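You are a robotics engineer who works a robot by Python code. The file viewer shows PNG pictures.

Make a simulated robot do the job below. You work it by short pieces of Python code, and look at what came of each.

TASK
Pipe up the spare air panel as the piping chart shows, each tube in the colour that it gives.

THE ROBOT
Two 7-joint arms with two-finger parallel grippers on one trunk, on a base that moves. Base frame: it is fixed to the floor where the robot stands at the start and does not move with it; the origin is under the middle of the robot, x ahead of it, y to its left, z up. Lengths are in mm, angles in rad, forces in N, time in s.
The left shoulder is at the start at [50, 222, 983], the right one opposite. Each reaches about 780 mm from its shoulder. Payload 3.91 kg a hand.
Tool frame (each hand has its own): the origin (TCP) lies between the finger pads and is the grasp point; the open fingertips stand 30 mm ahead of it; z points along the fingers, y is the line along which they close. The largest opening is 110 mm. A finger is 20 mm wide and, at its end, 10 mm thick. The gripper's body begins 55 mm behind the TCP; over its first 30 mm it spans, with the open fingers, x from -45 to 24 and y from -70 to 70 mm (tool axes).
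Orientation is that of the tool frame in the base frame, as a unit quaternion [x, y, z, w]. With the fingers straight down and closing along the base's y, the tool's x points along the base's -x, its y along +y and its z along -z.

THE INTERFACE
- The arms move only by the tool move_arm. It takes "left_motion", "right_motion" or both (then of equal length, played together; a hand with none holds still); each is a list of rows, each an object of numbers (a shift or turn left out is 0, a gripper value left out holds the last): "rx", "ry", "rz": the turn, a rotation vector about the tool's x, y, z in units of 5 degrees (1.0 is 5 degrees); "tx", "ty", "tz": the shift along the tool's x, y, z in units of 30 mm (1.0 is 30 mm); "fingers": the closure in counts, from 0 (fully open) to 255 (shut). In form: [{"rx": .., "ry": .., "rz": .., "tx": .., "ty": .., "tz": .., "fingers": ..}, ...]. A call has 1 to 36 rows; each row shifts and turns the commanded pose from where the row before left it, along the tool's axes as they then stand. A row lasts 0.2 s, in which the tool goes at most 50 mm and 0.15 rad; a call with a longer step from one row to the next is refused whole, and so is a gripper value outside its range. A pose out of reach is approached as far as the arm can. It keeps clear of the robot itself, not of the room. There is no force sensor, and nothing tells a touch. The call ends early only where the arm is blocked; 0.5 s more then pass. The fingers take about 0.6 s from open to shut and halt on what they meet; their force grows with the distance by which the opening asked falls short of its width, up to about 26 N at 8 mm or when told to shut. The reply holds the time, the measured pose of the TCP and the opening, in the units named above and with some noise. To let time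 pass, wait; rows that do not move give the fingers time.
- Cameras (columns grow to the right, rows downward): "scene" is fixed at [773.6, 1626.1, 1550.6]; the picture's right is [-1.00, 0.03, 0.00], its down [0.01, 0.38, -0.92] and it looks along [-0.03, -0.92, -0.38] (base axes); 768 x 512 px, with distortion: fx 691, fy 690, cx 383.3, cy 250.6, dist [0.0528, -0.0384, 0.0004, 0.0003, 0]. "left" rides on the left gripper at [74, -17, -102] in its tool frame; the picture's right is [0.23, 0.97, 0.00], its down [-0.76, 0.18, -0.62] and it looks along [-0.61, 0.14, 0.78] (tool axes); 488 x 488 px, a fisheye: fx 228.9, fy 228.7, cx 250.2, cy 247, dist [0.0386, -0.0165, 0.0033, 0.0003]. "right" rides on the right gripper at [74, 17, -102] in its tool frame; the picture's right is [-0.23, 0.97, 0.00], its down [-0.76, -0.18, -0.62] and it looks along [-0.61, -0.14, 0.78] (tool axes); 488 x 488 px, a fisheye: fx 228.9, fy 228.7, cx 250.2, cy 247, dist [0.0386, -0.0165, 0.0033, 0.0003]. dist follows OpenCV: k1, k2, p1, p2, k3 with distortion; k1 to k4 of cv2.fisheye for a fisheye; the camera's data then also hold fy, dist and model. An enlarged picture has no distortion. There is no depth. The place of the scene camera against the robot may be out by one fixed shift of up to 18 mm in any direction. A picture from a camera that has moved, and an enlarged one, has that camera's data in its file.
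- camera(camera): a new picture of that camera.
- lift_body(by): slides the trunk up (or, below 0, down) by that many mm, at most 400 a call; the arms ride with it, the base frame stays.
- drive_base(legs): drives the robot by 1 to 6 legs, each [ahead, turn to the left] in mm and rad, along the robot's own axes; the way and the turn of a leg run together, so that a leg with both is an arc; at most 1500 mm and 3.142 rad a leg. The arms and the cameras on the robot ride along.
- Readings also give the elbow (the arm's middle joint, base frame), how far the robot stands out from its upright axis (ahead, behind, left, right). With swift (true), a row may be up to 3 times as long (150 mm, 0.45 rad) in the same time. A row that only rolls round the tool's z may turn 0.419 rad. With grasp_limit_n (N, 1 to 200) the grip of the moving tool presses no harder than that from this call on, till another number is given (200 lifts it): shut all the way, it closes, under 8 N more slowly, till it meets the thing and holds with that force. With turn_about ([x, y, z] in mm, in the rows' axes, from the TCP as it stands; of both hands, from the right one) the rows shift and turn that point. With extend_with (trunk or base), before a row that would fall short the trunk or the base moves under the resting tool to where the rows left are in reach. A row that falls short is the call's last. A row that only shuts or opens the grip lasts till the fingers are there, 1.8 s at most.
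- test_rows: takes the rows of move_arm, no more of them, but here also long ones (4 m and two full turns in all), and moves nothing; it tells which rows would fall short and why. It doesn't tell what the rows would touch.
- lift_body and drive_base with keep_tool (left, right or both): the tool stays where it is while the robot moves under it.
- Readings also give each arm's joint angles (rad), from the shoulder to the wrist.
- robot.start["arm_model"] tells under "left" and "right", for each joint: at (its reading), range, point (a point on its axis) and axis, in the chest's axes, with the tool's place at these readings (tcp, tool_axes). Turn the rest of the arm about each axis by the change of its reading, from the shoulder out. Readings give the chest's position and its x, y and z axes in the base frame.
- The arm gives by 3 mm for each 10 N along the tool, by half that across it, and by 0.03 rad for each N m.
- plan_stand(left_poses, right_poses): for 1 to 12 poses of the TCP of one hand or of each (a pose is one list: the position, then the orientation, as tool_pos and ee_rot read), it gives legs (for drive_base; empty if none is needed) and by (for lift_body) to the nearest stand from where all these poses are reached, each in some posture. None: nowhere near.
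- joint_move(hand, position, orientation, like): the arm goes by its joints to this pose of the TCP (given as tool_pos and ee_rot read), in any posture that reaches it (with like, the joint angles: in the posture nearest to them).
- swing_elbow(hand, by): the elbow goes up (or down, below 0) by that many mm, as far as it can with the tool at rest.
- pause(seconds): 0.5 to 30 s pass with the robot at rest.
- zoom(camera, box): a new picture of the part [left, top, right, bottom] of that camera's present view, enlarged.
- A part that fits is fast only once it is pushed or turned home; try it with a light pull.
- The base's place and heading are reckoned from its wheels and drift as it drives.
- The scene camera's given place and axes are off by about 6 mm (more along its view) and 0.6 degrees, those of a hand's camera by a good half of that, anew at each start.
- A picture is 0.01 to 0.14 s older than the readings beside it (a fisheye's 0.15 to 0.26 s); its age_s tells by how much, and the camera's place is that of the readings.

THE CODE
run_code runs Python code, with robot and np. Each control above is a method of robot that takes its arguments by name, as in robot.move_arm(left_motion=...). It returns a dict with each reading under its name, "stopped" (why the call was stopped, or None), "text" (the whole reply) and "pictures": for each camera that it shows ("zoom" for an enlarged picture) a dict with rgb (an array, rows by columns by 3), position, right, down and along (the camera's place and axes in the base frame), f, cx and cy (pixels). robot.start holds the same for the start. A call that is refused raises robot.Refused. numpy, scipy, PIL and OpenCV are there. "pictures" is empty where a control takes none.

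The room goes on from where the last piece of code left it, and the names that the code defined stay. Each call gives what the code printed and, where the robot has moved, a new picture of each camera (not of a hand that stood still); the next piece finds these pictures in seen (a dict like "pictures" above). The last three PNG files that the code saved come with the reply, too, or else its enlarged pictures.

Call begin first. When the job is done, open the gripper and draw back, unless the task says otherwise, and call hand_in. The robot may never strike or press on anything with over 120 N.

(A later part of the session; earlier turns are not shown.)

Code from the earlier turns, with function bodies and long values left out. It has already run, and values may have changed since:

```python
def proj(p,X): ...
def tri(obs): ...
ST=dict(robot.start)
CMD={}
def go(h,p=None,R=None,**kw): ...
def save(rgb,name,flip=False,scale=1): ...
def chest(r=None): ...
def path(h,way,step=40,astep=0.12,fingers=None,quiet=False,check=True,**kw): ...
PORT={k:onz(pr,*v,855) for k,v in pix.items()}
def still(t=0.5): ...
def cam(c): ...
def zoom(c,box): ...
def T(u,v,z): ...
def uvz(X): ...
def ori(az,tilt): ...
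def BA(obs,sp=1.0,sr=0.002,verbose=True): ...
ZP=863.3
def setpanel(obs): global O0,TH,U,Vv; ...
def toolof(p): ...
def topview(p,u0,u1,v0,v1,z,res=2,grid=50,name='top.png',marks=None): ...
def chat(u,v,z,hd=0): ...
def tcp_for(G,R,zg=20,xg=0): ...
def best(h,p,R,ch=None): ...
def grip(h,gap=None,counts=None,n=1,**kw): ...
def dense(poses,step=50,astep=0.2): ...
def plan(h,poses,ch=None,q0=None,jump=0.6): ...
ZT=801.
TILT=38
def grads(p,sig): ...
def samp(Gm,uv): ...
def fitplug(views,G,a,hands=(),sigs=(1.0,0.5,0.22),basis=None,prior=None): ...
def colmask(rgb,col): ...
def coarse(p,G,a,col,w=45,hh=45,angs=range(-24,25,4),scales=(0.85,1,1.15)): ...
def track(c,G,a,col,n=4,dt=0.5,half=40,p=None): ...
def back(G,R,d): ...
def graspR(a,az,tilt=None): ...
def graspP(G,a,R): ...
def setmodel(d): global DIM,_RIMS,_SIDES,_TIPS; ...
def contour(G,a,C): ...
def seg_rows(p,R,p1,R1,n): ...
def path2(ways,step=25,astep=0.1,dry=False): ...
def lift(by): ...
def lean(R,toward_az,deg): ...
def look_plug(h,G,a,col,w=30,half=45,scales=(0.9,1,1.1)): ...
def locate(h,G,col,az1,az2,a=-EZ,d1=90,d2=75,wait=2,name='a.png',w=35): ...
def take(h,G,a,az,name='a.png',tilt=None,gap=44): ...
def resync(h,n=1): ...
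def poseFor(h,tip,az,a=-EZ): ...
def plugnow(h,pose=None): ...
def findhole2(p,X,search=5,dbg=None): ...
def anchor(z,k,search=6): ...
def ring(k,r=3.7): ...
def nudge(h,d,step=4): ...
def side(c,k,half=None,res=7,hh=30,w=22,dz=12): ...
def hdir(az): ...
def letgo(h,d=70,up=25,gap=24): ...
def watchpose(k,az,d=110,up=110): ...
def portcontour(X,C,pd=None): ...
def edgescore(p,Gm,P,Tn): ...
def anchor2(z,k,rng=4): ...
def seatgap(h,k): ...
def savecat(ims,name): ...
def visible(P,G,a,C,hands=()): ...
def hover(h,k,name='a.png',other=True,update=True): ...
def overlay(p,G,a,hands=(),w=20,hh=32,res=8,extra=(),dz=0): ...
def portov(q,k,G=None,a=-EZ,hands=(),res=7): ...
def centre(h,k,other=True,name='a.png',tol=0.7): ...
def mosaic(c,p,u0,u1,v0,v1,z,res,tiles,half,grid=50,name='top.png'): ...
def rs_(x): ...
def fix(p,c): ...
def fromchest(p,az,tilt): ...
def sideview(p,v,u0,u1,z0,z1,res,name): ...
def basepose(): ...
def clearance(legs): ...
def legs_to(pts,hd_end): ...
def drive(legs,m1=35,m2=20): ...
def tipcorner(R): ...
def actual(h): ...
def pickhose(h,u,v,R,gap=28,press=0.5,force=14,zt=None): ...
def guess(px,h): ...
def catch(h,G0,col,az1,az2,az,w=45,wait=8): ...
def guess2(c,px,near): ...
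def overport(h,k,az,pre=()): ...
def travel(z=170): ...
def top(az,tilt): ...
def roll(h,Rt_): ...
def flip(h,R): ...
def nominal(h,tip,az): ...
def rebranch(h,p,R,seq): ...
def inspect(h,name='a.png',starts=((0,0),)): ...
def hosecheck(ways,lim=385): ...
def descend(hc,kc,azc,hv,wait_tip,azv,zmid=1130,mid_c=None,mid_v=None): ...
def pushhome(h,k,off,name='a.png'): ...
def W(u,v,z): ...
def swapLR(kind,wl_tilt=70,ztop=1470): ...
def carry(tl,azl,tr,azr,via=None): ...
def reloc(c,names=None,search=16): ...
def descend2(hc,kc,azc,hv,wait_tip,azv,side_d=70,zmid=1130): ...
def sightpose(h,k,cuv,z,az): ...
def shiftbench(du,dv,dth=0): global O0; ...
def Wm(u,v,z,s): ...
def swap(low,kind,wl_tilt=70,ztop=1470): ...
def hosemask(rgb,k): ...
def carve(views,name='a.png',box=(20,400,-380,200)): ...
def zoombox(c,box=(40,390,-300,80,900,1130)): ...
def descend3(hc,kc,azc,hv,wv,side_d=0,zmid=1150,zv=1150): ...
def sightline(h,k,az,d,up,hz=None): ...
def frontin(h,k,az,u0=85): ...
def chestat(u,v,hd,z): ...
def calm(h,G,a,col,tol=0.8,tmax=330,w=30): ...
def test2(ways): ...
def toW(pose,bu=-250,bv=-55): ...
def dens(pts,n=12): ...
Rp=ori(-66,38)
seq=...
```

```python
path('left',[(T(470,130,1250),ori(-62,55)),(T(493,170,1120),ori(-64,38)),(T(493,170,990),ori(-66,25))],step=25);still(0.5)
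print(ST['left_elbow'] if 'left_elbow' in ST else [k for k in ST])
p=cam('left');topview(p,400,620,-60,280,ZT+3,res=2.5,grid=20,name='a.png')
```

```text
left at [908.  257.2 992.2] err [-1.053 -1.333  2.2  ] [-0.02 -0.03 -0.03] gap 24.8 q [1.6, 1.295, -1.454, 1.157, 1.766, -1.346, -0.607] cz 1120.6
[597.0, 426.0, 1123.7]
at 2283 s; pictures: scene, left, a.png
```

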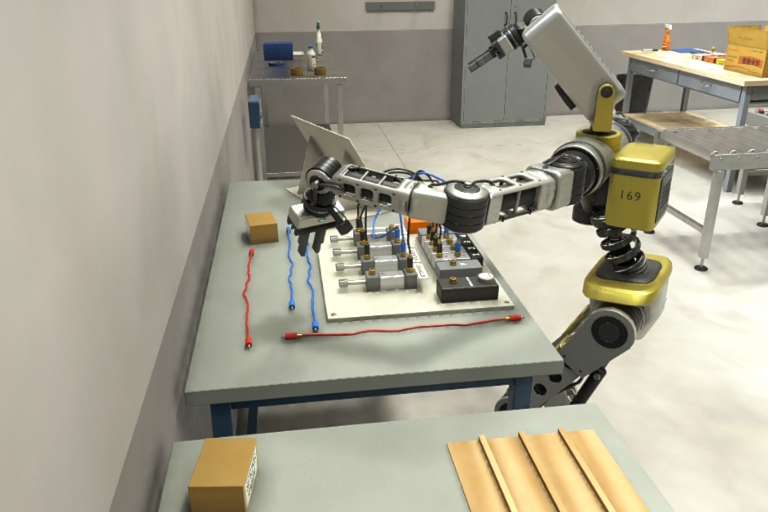

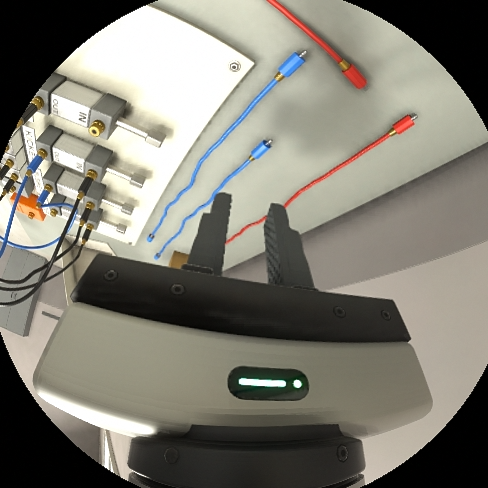

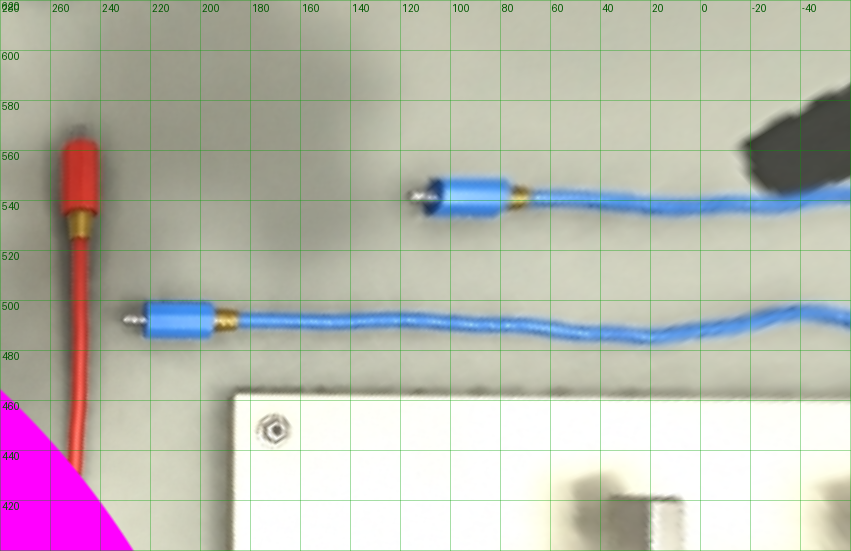

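```python
Rp=ori(-80,32)
print(plan('left',[CMD['left'],(T(492,92,900),Rp),(T(492,92,825),Rp)],q0=ST['left_joint angles'])[0])
go('left',T(492,105,900),Rp,step=20)
im0=pickhose('left',492,92,Rp,gap=22,press=-0.8);save(im0,'a.png')
```

```text
0.65
left at [915.6 193.2 903. ] err [-0.819 -0.744  3.   ] [ 0.35  0.28 -0.37] gap 24.8 q [1.367, 1.157, -1.463, 1.037, 1.99, -1.108, -0.958] cz 1122.2
place error [-2.8 -0.6  1.5]
down, error [-0.1  0.5 -0.4]
left gap 5.3 None
gap 5.3
at 2293 s; pictures: scene, left, a.png
```

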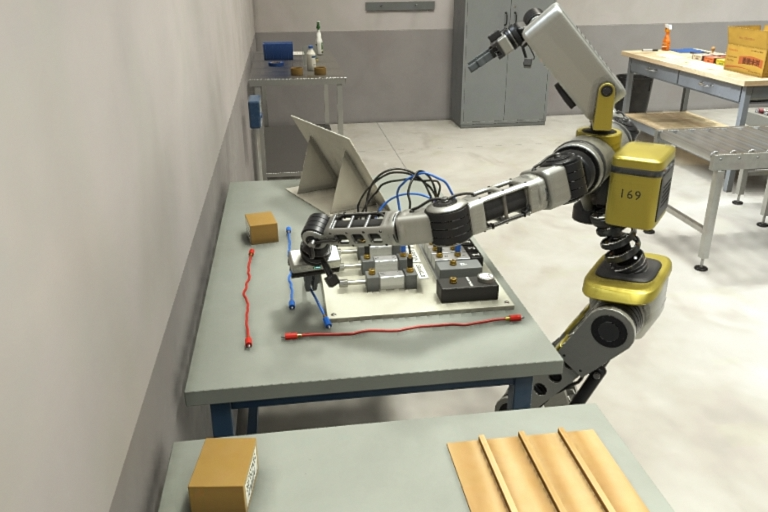

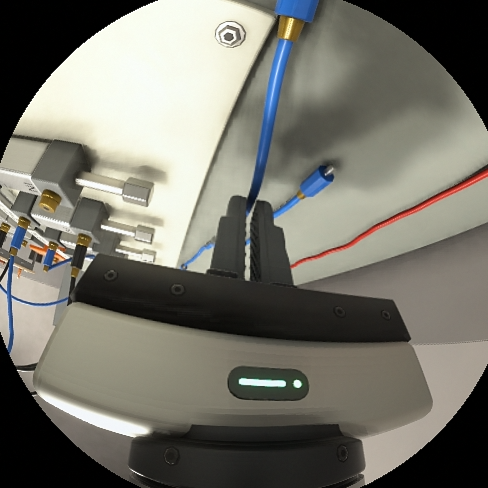

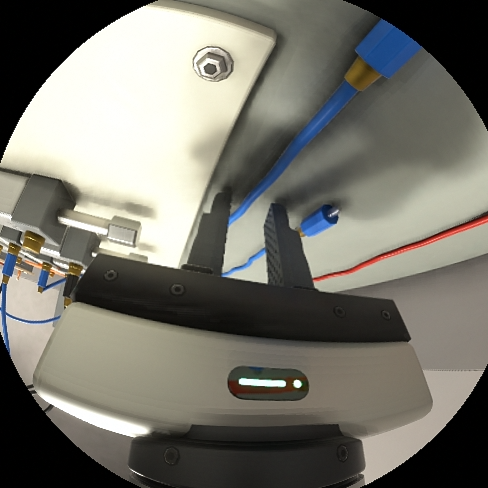

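```python
path('left',[(T(495,95,1000),ori(-78,38),20),(T(495,110,1250),ori(-70,58),20),(T(470,170,1380),ori(-60,62),20)]);still(1)
save(zoom('scene',[200,0,560,340])['rgb'],'a.png')
```

```text
left at [ 885.8  254.6 1380.8] err [-0.444 -0.976  0.8  ] [-0.13 -0.11 -0.03] gap 5.3 q [2.321, 0.984, -1.208, 0.681, 1.677, -1.606, -0.503] cz 1121.8
at 2301 s; pictures: scene, left, a.png
```

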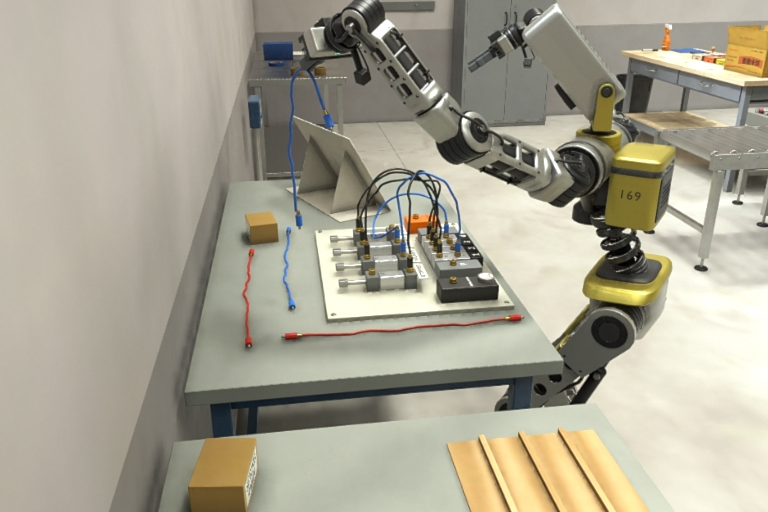

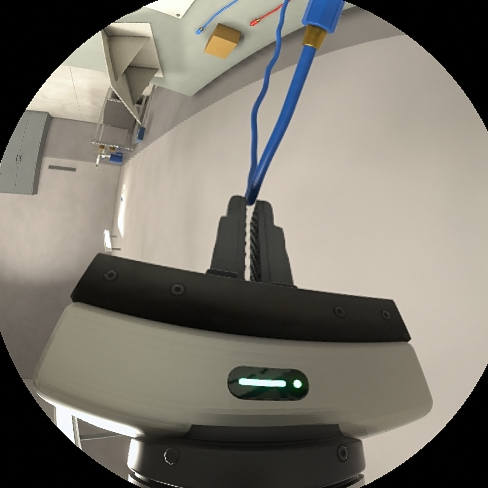

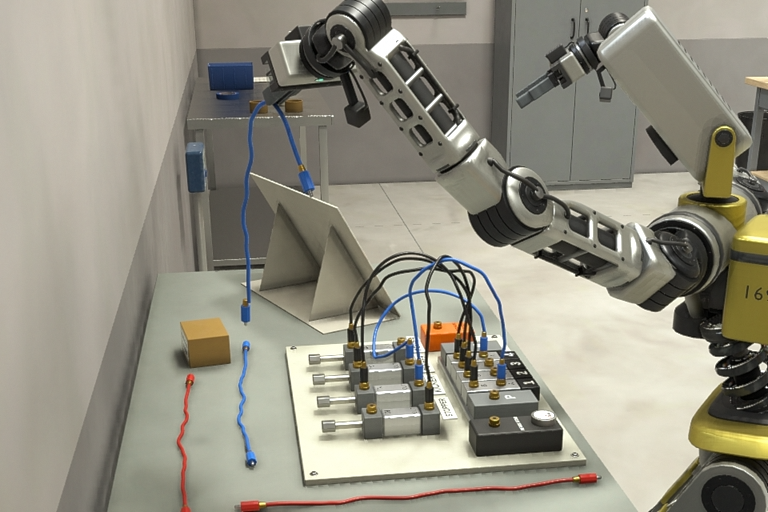

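```python
drive([[-150,0]])
lift(1232-chest()[0][2])
path('left',[(T(250,230,1520),ori(-70,58),20),fromchest([400,115,285],-55,55)+(20,)])
drive(legs_to([(-470,-55,1)],0))
go('right',W(170,-340,1200),ori(50,TILT));still(10)
save(zoom('scene',[400,0,700,200])['rgb'],'a.png')
```

```text
clearance (85, 92, (-349, 182, np.float64(-39.9)))
base [-351.9  181.5  -40.2]
left at [ 469.7   43.9 1514.9] err [-0.672 -1.766 -1.66 ] [-0.16 -0.05 -0.41] gap 5.3 q [2.265, 0.679, -1.108, 1.401, 2.035, -1.506, 0.129] cz 1231.4
clearance (93, 11, (-470, -55, np.float64(-0.0)))
Traceback (most recent call last):
  File "code156", line 4, in <module>
    drive(legs_to([(-470,-55,1)],0))
    ~~~~~^^^^^^^^^^^^^^^^^^^^^^^^^^^
  File "code56", line 20, in drive
    c=clearance(legs);print('clearance',c);assert c[0]>m1 and c[1]>m2
                                                  ^^^^^^^^^^^^^^^^^^^
AssertionError
at 2318 s; pictures: scene, right, left
```

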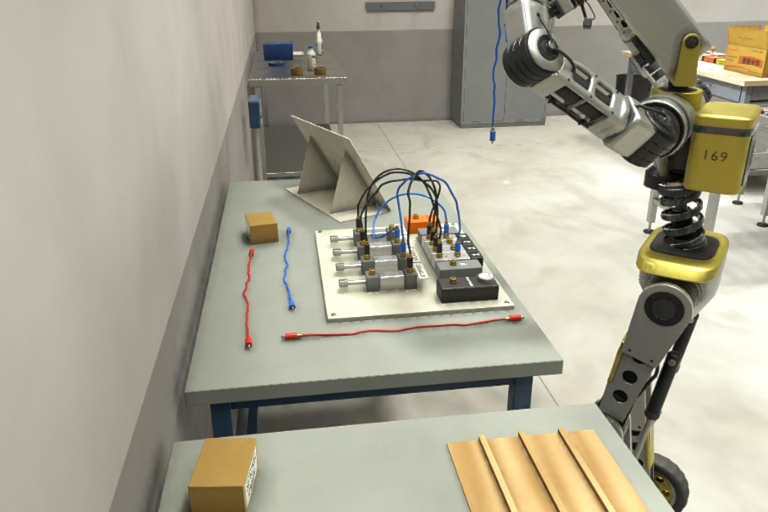

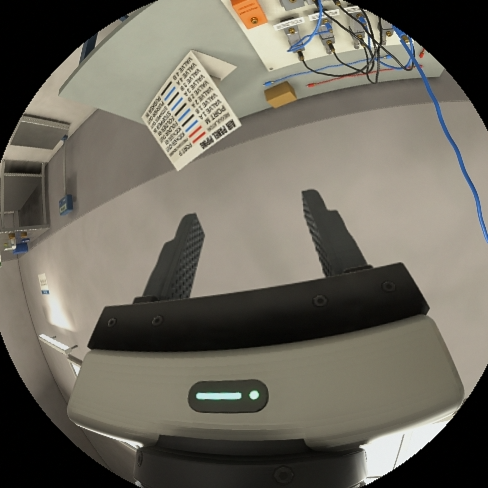

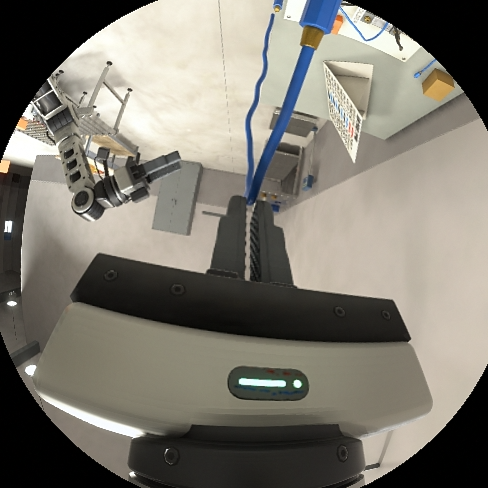

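```python
drive([[-70,0]])
drive(legs_to([(-470,-55,1)],0))
go('right',W(170,-340,1200),ori(50,TILT));still(10)
save(zoom('scene',[400,0,700,200])['rgb'],'a.png')
```

```text
clearance (200, 96, (-405, 227, np.float64(-40.2)))
base [-406.9  232.6  -40.2]
clearance (173, 107, (-470, -55, np.float64(0.0)))
base [-458.5  -58.7   -0.8]
right at [ 436.6 -319.9 1201.5] err [0.44  0.872 1.5  ] [ 0.17 -0.02  0.22] gap 69.5 q [1.477, 1.408, -1.038, 2.012, 1.916, -1.325, -0.241] cz 1231.6
at 2357 s; pictures: scene, right, left, a.png
```

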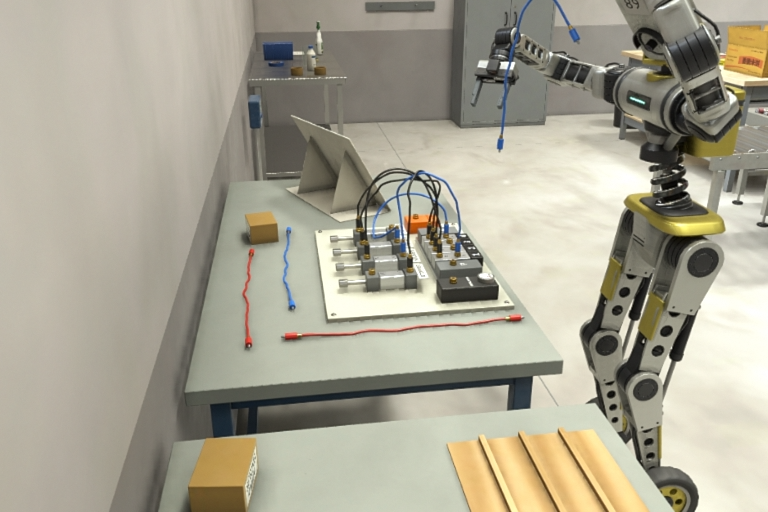

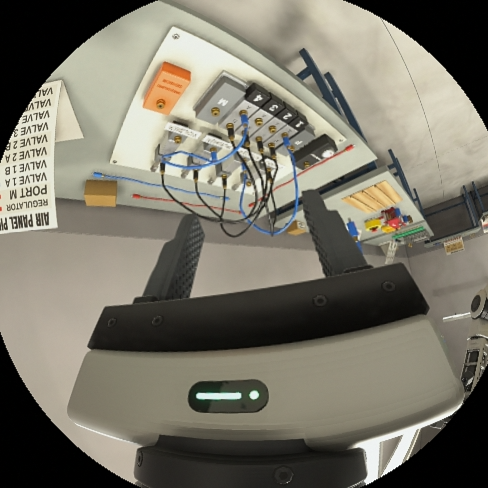

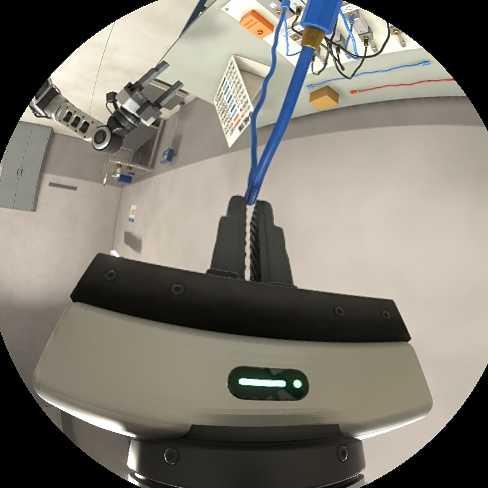

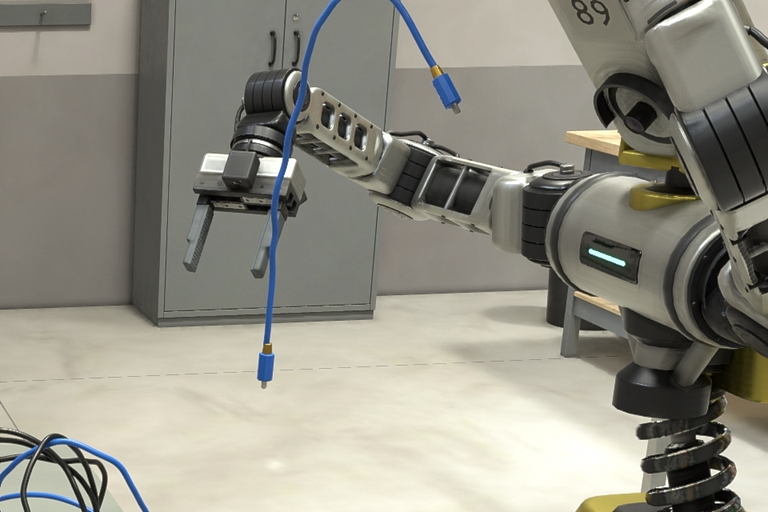

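```python
still(30)
ps=cam('scene');pl=cam('left')
def bluepix(p,box,col='blue'):
    l,t,r,b=box;a=p['rgb'][t:b,l:r].astype(float)
    m=(a[...,2]>a[...,0]+60) if col=='blue' else (a[...,0]>a[...,2]+70)&(a[...,0]>a[...,1]+70)
    import cv2
    dt=cv2.distanceTransform(m.astype(np.uint8),cv2.DIST_L2,3);k=dt>0.75*dt.max();ys,xs=np.nonzero(k);return l+xs.mean(),t+ys.mean()
q=bluepix(ps,(480,125,525,160));print(q)
G0=guess(q,'left');Gt,e=tri([(ps,*q),(pl,287,2)]);print(uvz(G0),uvz(Gt),e)
catch('right',Gt,'blue',50,90,68,w=35)
```

```text
(np.float64(502.0), np.float64(143.0))
[   4.719  -37.529 1142.816] [   6.173  -36.527 1143.804] [1.25, 1.25]
right gap 43.7 None
calm after 1 s [[0.1, 0.1]]
first sight [   8.  -38. 1138.]
located [   4.3  -44.2 1138.9] axis [ 0.03 -0.04 -1.  ] scores 2.00 1.97 7.2 miss [1.15, 1.15] moved from single view 2.8
correction [-1.4  0.6  2.4] plug moved 0.9, depth 1.5
right gap 19.8 None
right gap 13.8 None
in tool [ 1.3 -0.3 25.7] [0.7  0.01 0.71]
at 2416 s; pictures: scene, right, a.png
```

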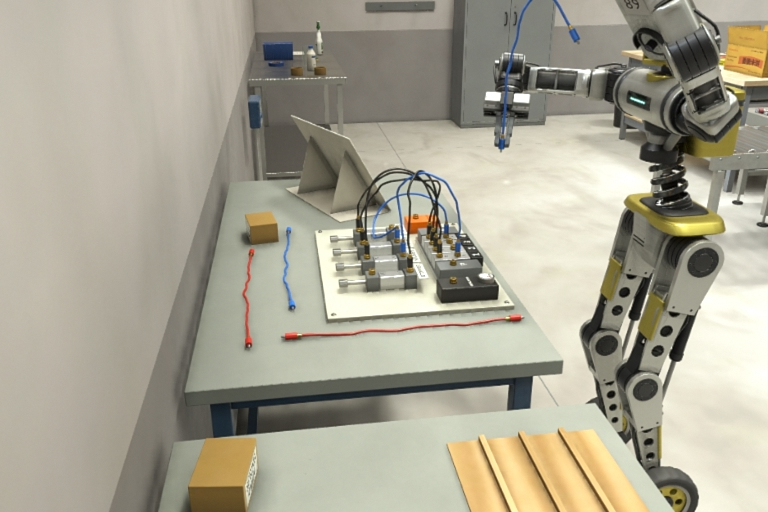

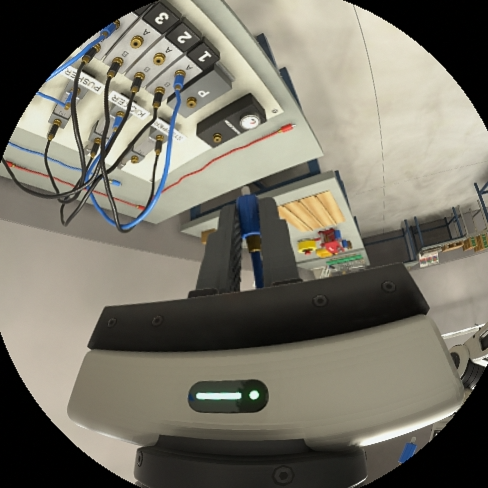

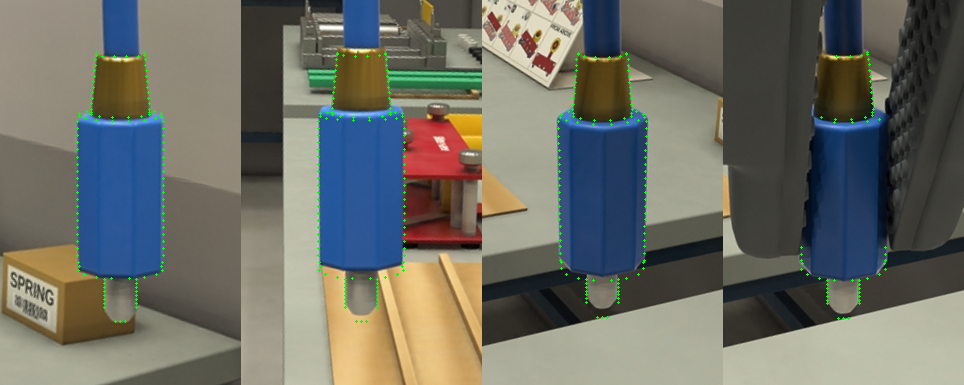

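```python
Gx=swap('left','far',wl_tilt=75)
save(zoom('scene',[400,0,700,200])['rgb'],'a.png');print(uvz(Gx),proj(cam('scene'),Gx))
```

```text
left at [ 400.4    0.5 1203.7] err [-1.169  0.053 -0.3  ] [0.11 0.02 0.24] gap 5.2 q [1.283, 0.976, -1.152, 2.089, 2.068, -0.579, -0.557] cz 1231.4
right at [ 505.6  -87.3 1473.1] err [-0.798 -2.519  3.1  ] [0.18 0.22 0.02] gap 13.8 q [2.176, 0.281, -1.122, 0.956, 1.71, -1.662, -0.497] cz 1231.4
left gap 44.1 None
expected at pixel [221.462 243.279]
[ -43.457  -65.689 1064.   ] [515.111 169.961]
at 2452 s; pictures: scene, right, left, a.png
```

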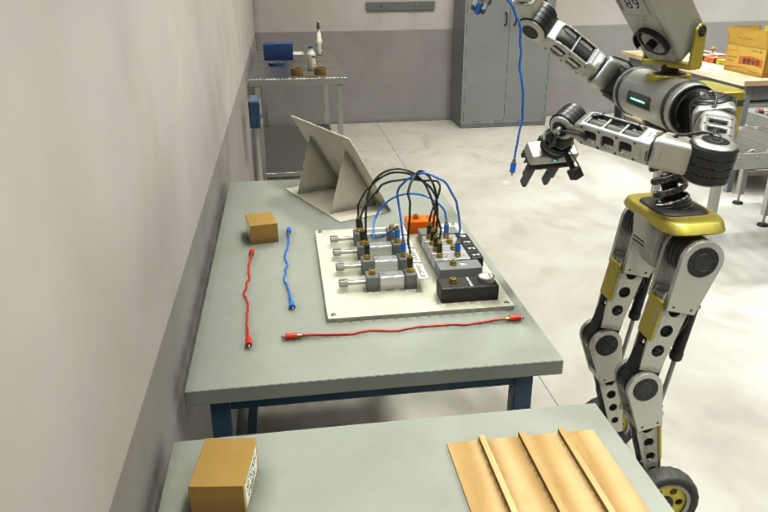

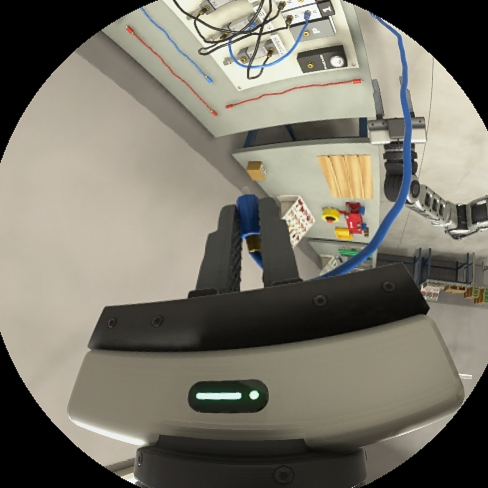

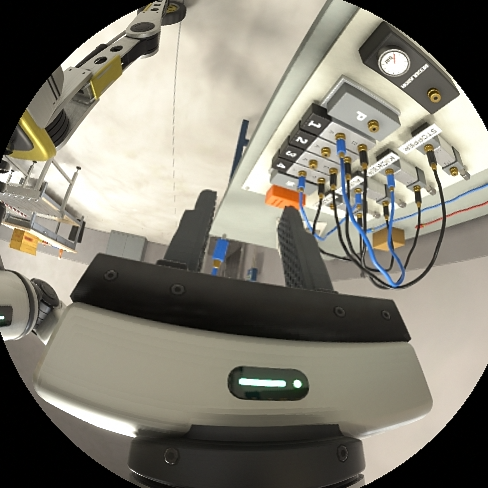

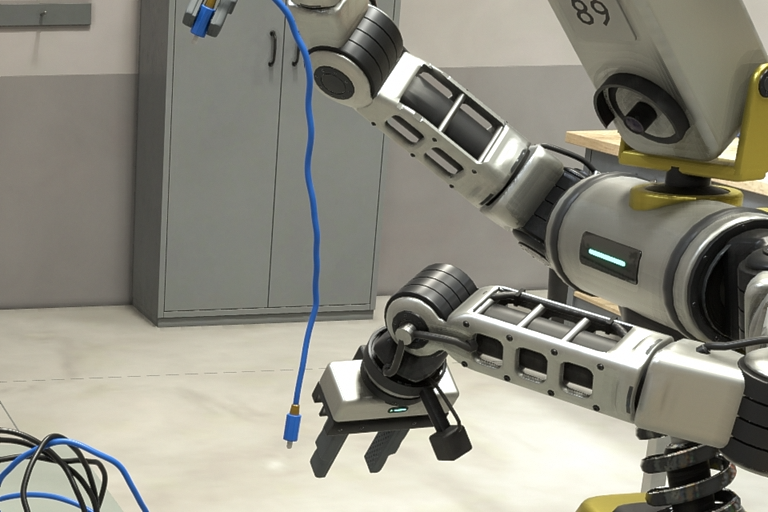

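```python
still(10)
q=bluepix(cam('scene'),(495,150,520,180));Gt,e=tri([(cam('scene'),*q),(cam('left'),221,250)]);print(uvz(Gt),e)
catch('left',guess2('left',(221,250),Gx),'blue',-95,-55,-58,w=35)
```

```text
[ -40.852  -79.856 1068.66 ] [0.54, 0.54]
calm after 5 s [[0.0, 0.0]]
first sight [ -40.  -79. 1070.]
located [ -41.4  -76.6 1071.1] axis [ 0.1   0.03 -0.99] scores 2.00 2.00 7.2 miss [0.05, 0.05] moved from single view 1.6
correction [ 3.1 -1.3  0.7] plug moved 0.9, depth 1.9
left gap 20.1 None
left gap 13.4 None
in tool [ 0.6  0.3 26.7] [0.65 0.01 0.76]
at 2510 s; pictures: scene, left, a.png
```

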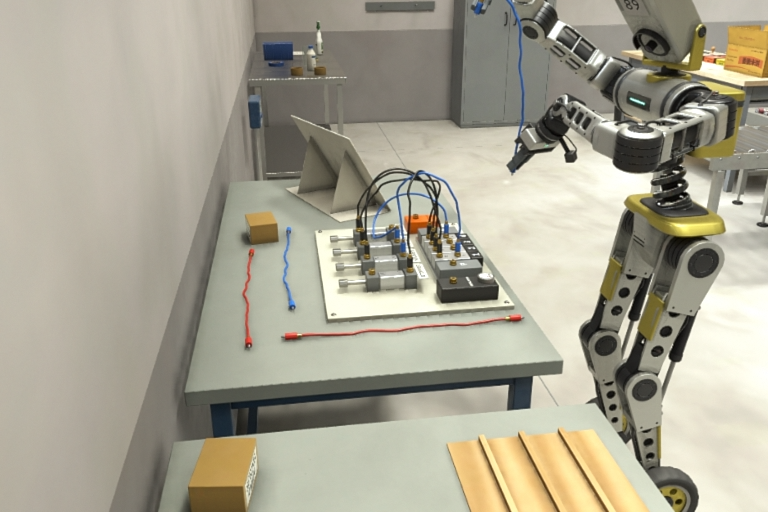

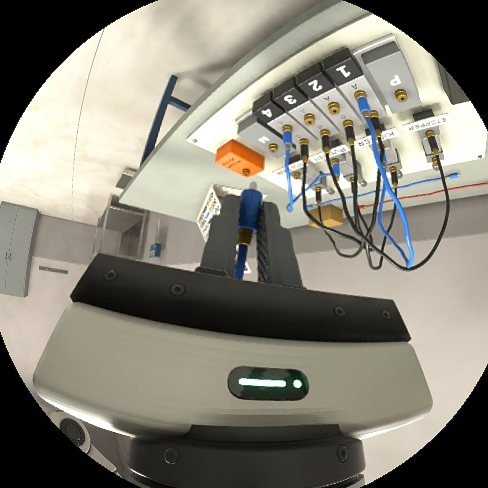

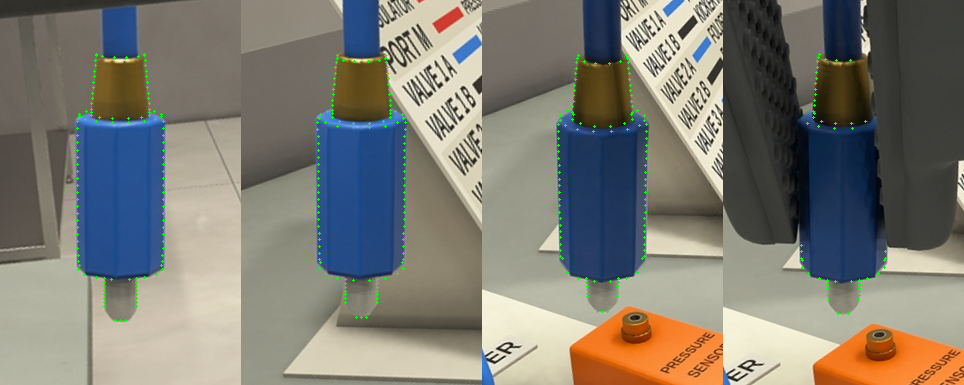

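```python
resync('left');resync('right')
S=PORT['FO']-68*hdir(80);print(uvz(S))
wv=sightline('left','FO',-24,310,110,-12);print('watch tip',uvz(plugnow('left',wv)[0]))
via=[{'left':poseFor('left',W(140,-70,1130),-45),'right':poseFor('right',W(275,-220,1320),72)}]
ways3=[{'left':poseFor('left',T(100,-100,1180),-32),'right':poseFor('right',np.r_[S[:2],1170],78)},
 {'left':poseFor('left',T(65,-120,1100),-25),'right':poseFor('right',np.r_[S[:2],1080],80)},
 {'left':poseFor('left',T(65,-120,950),-15),'right':poseFor('right',S+[0,0,16],80)},
 {'left':wv,'right':poseFor('right',PORT['FO']+[0,0,13],80)}]
Wy=via+[{h:toW(p) for h,p in w.items()} for w in ways3]
hosecheck(Wy,400);print(test2(Wy))
path2(Wy[:2],step=18);still(2)
save(zoom('scene',[400,0,700,200])['rgb'],'a.png')
```

```text
[ 238.192 -311.967  863.3  ]
watch tip [ 101.445 -130.151  917.934]
every row is in reach
left at [ 334.6  -85.7 1220.1] err [-1.427 -0.863 -2.448] [ 0.18 -0.28  0.14] gap 13.4 q [1.862, 0.302, -1.269, 2.178, 1.37, -1.593, 1.354] cz 1230.0
right at [ 514.4 -295.1 1209.9] err [ 3.358  0.447 -2.648] [ 0.07 -0.03 -0.03] gap 13.8 q [1.504, 0.993, -1.026, 1.433, 1.995, -1.625, -0.827] cz 1230.0
at 2523 s; pictures: scene, right, left, a.png
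```

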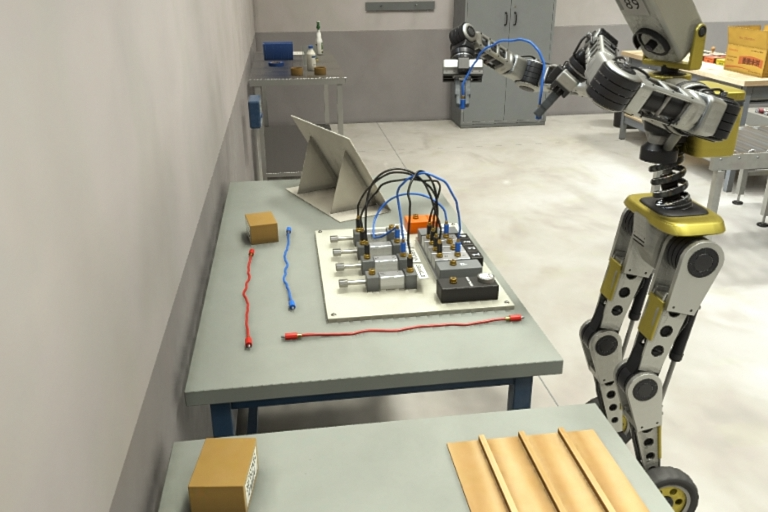

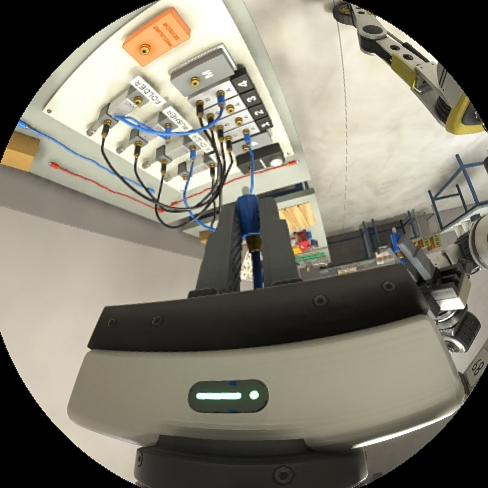

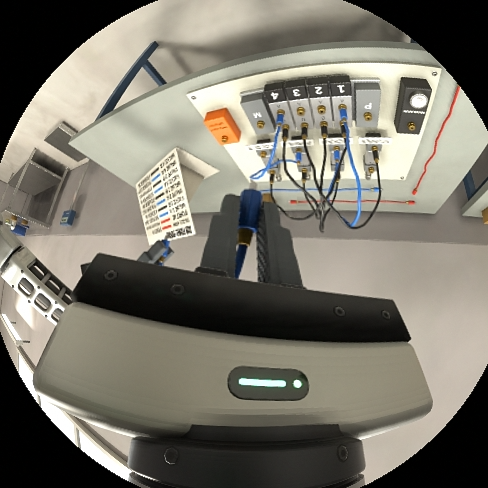

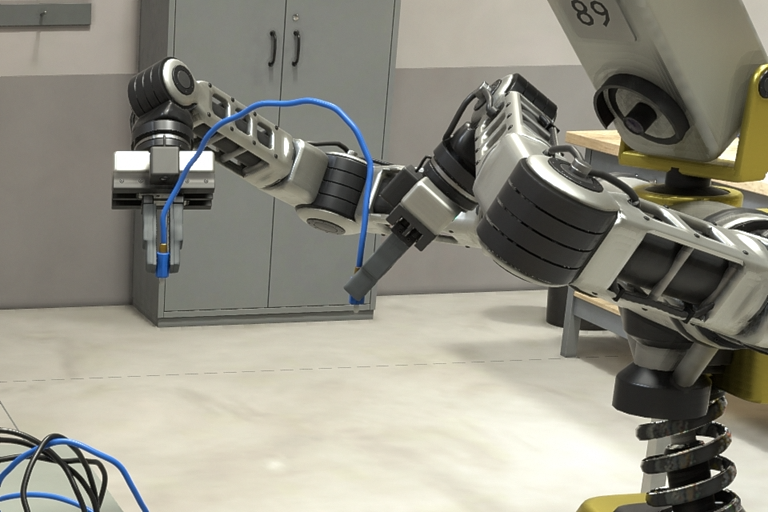

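```python
zc=zoom('left',[130,135,250,255]);zs=zoom('scene',[280,100,430,200])
drive([[float(-250-basepose()[0]),0]]);resync('left');resync('right')
save(np.hstack([np.pad(zc['rgb'],((0,24),(0,0),(0,0))),zs['rgb']]),'b.png')
p=cam('left');topview(p,60,400,-360,160,ZP,res=2,name='a.png',marks=PORT.values())
```

```text
clearance (211, 121, (-250, -62, np.float64(-0.8)))
base [-244.5  -59.1   -0.5]
at 2526 s; pictures: scene, right, left, b.png, a.png
```

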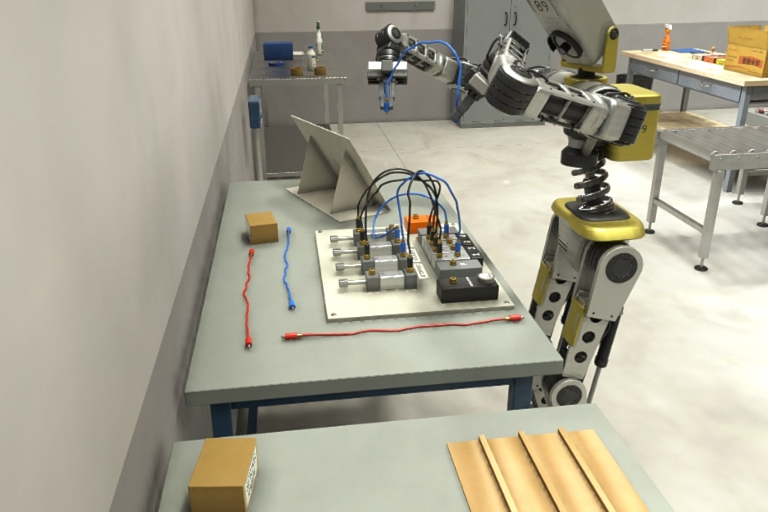

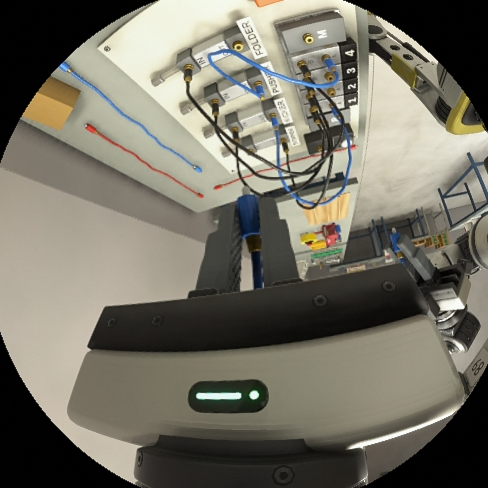

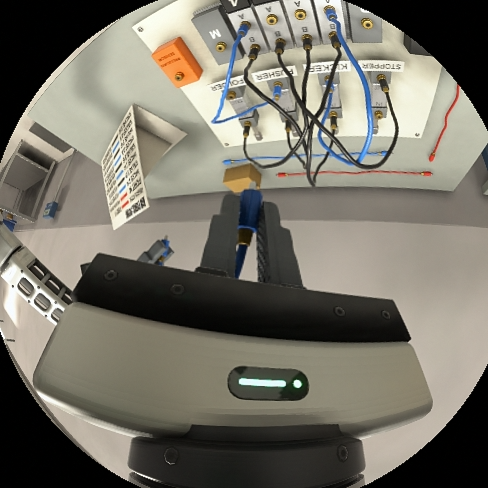

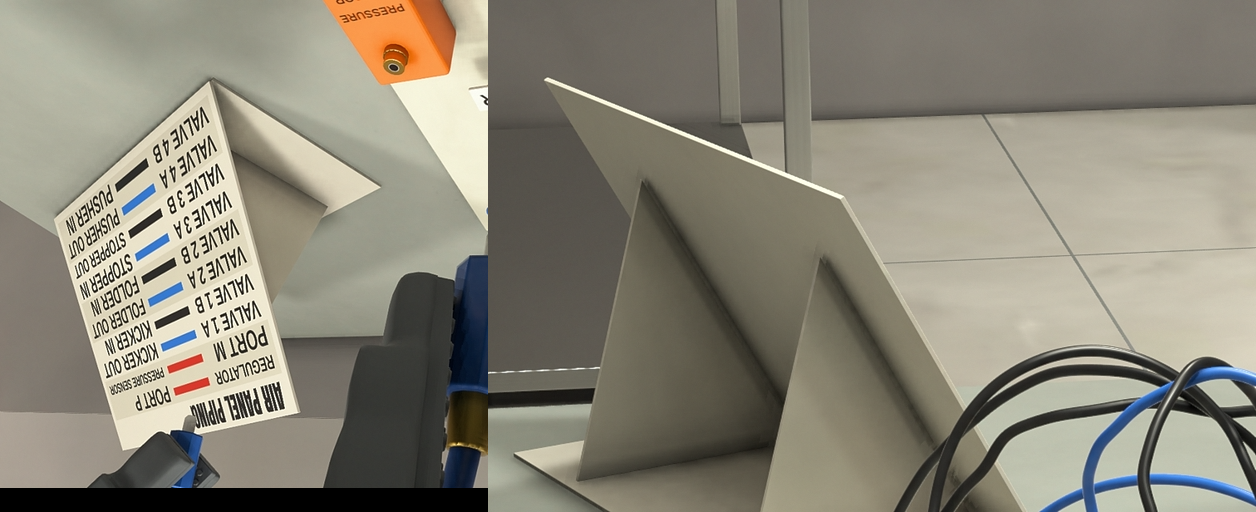

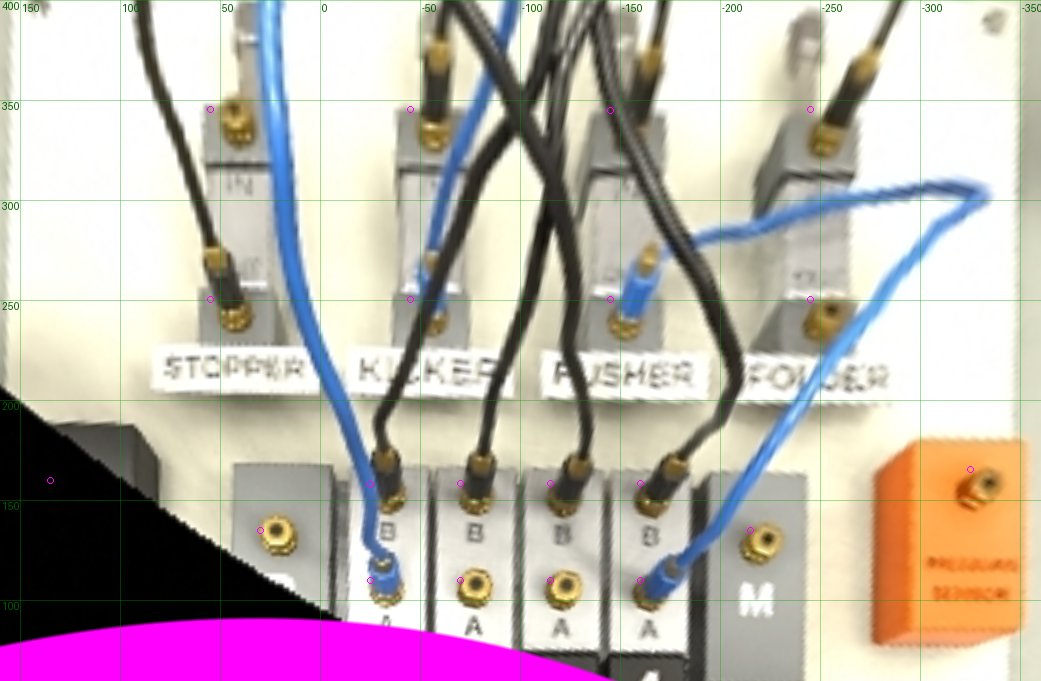

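```python
X,e=tri([(zc,299,413),(zs,841-488,196)]);print('chart corner',uvz(X).round(0),e)
shiftbench(-3,-8);reloc('left',['A2','A3','P','M','SEN','SI','FO'],search=12)
p=cam('left');topview(p,60,400,-360,160,ZP,res=2,name='a.png',marks=PORT.values());print(basepose())
```

```text
chart corner [ 344. -494. 1064.] [0.3, 0.3]
{'A2': [1.9, 0.6], 'A3': [1.1, 0.4], 'P': [3.5, 0.5], 'M': [-0.5, -0.4], 'SI': [5.0, -2.7], 'FO': [-0.6, -2.5]} ['SEN:0.62']
panel [442.871  20.735   0.   ] 0.11245598168735925 res 0.6642415401563272
(np.float64(-243.73491802743305), np.float64(-57.245273737002414), np.float64(0.43224040988373147))
at 2526 s; pictures: a.png
```

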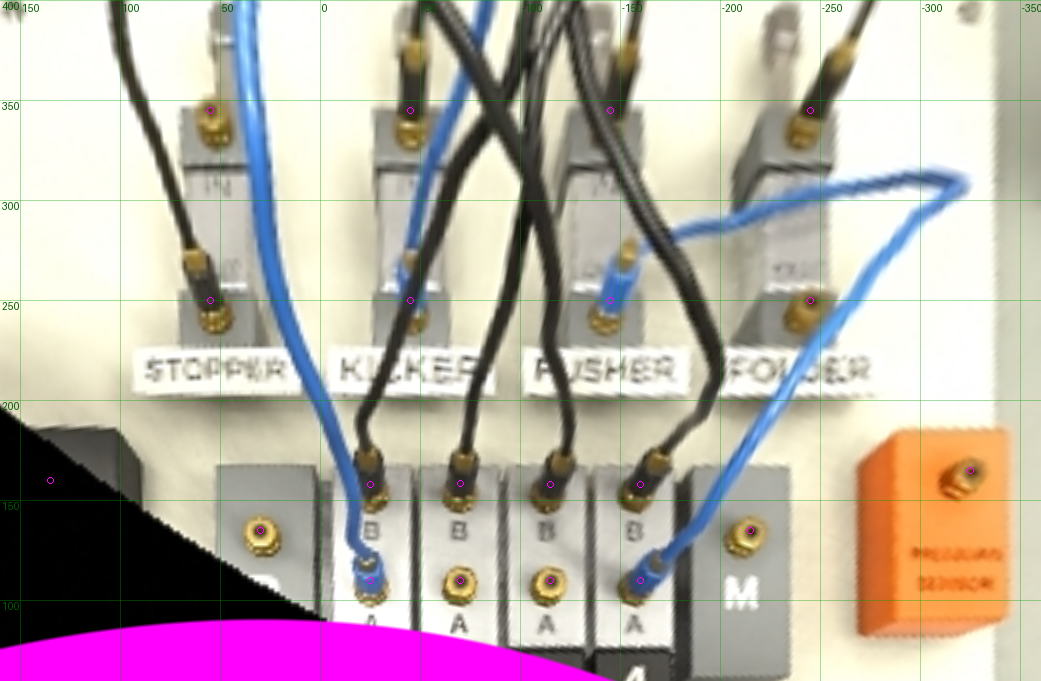

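```python
S=PORT['FO']-68*hdir(80);wv=sightline('left','FO',-24,310,110,-12)
ways3=[{'left':poseFor('left',T(65,-120,1130),-25),'right':poseFor('right',np.r_[S[:2],1100],80)},
 {'left':poseFor('left',T(65,-120,950),-15),'right':poseFor('right',S+[0,0,18],80)},
 {'left':wv,'right':poseFor('right',PORT['FO']+[0,0,14],80)}]
path2(ways3[:2],step=15);still(1)
save(zoom('scene',[330,120,540,270])['rgb'],'a.png')
```

```text
left at [509.  -90.2 991.3] err [ 0.858 -0.911 -1.248] [-0.28 -0.01 -0.15] gap 13.4 q [1.569, -0.03, -1.915, 2.211, 0.761, -1.606, 2.082] cz 1229.9
right at [ 712.7 -278.   921.5] err [-1.065 -2.565 -2.348] [ 0.08  0.01 -0.21] gap 13.8 q [0.937, 1.042, -1.185, 1.447, 1.925, -1.073, -1.248] cz 1229.9
at 2533 s; pictures: scene, right, left, a.png
```

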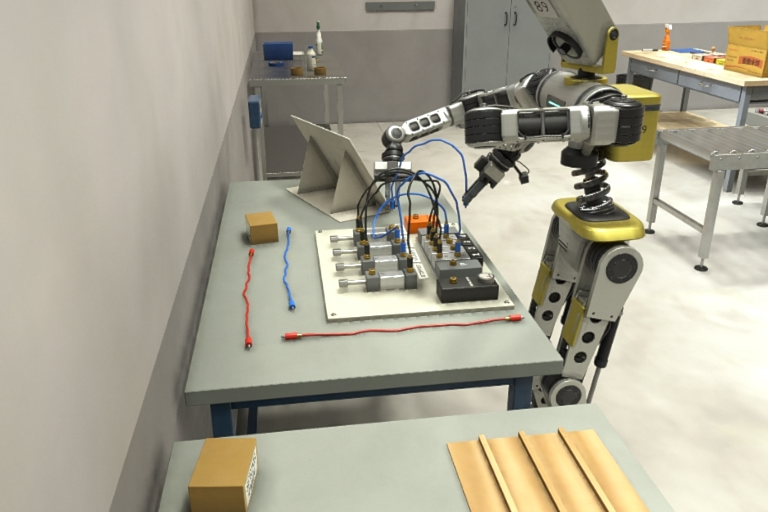

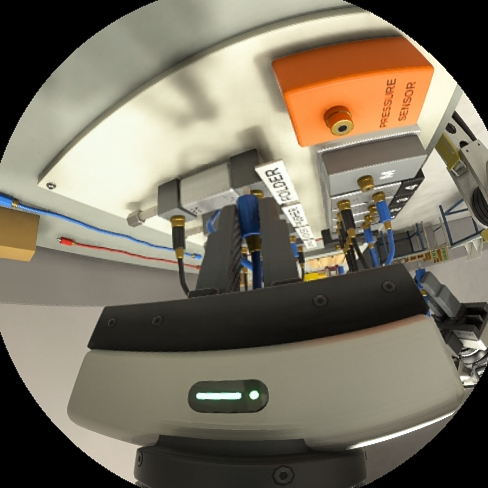

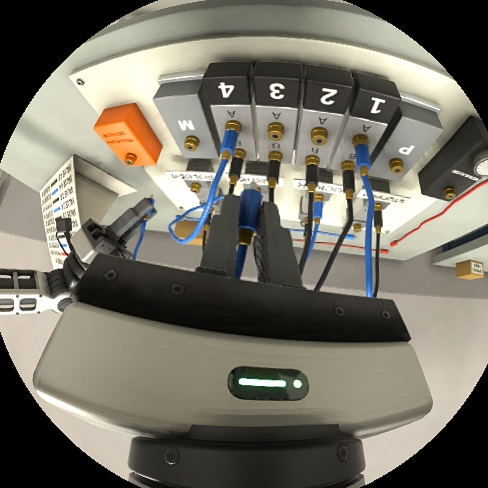

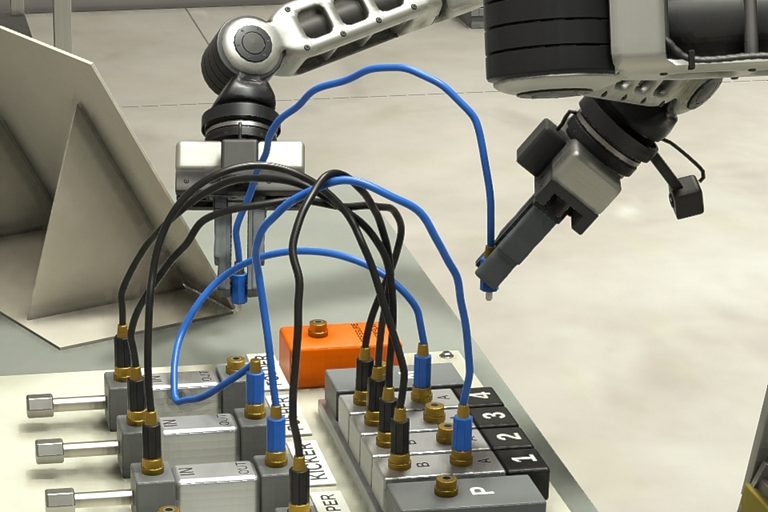

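```python
path2(ways3[2:],step=6);still(1)
save(zoom('scene',[330,120,540,270])['rgb'],'a.png')
hover('right','FO','b.png',update=False)
```

```text
left at [546.1 -95.9 936.3] err [ 0.687  0.058 -2.182] [-0.08  0.15 -0.17] gap 13.4 q [1.466, -0.04, -2.018, 2.011, 0.651, -1.496, 2.051] cz 1229.9
right at [ 718.  -207.   919.5] err [ 0.016  0.566 -0.348] [ 0.08  0.01 -0.21] gap 13.8 q [0.967, 0.906, -1.213, 1.482, 1.798, -1.018, -1.063] cz 1229.9
FO tip [-0.37  0.08 13.28] lean [-0.1 -0.2] in tool [ 2.   0.2 23.2] 38.3 shifts [1.0, 2.4] port [5.8, 7.7] fit 7.0
at 2537 s; pictures: scene, right, left, a.png, b.png
```

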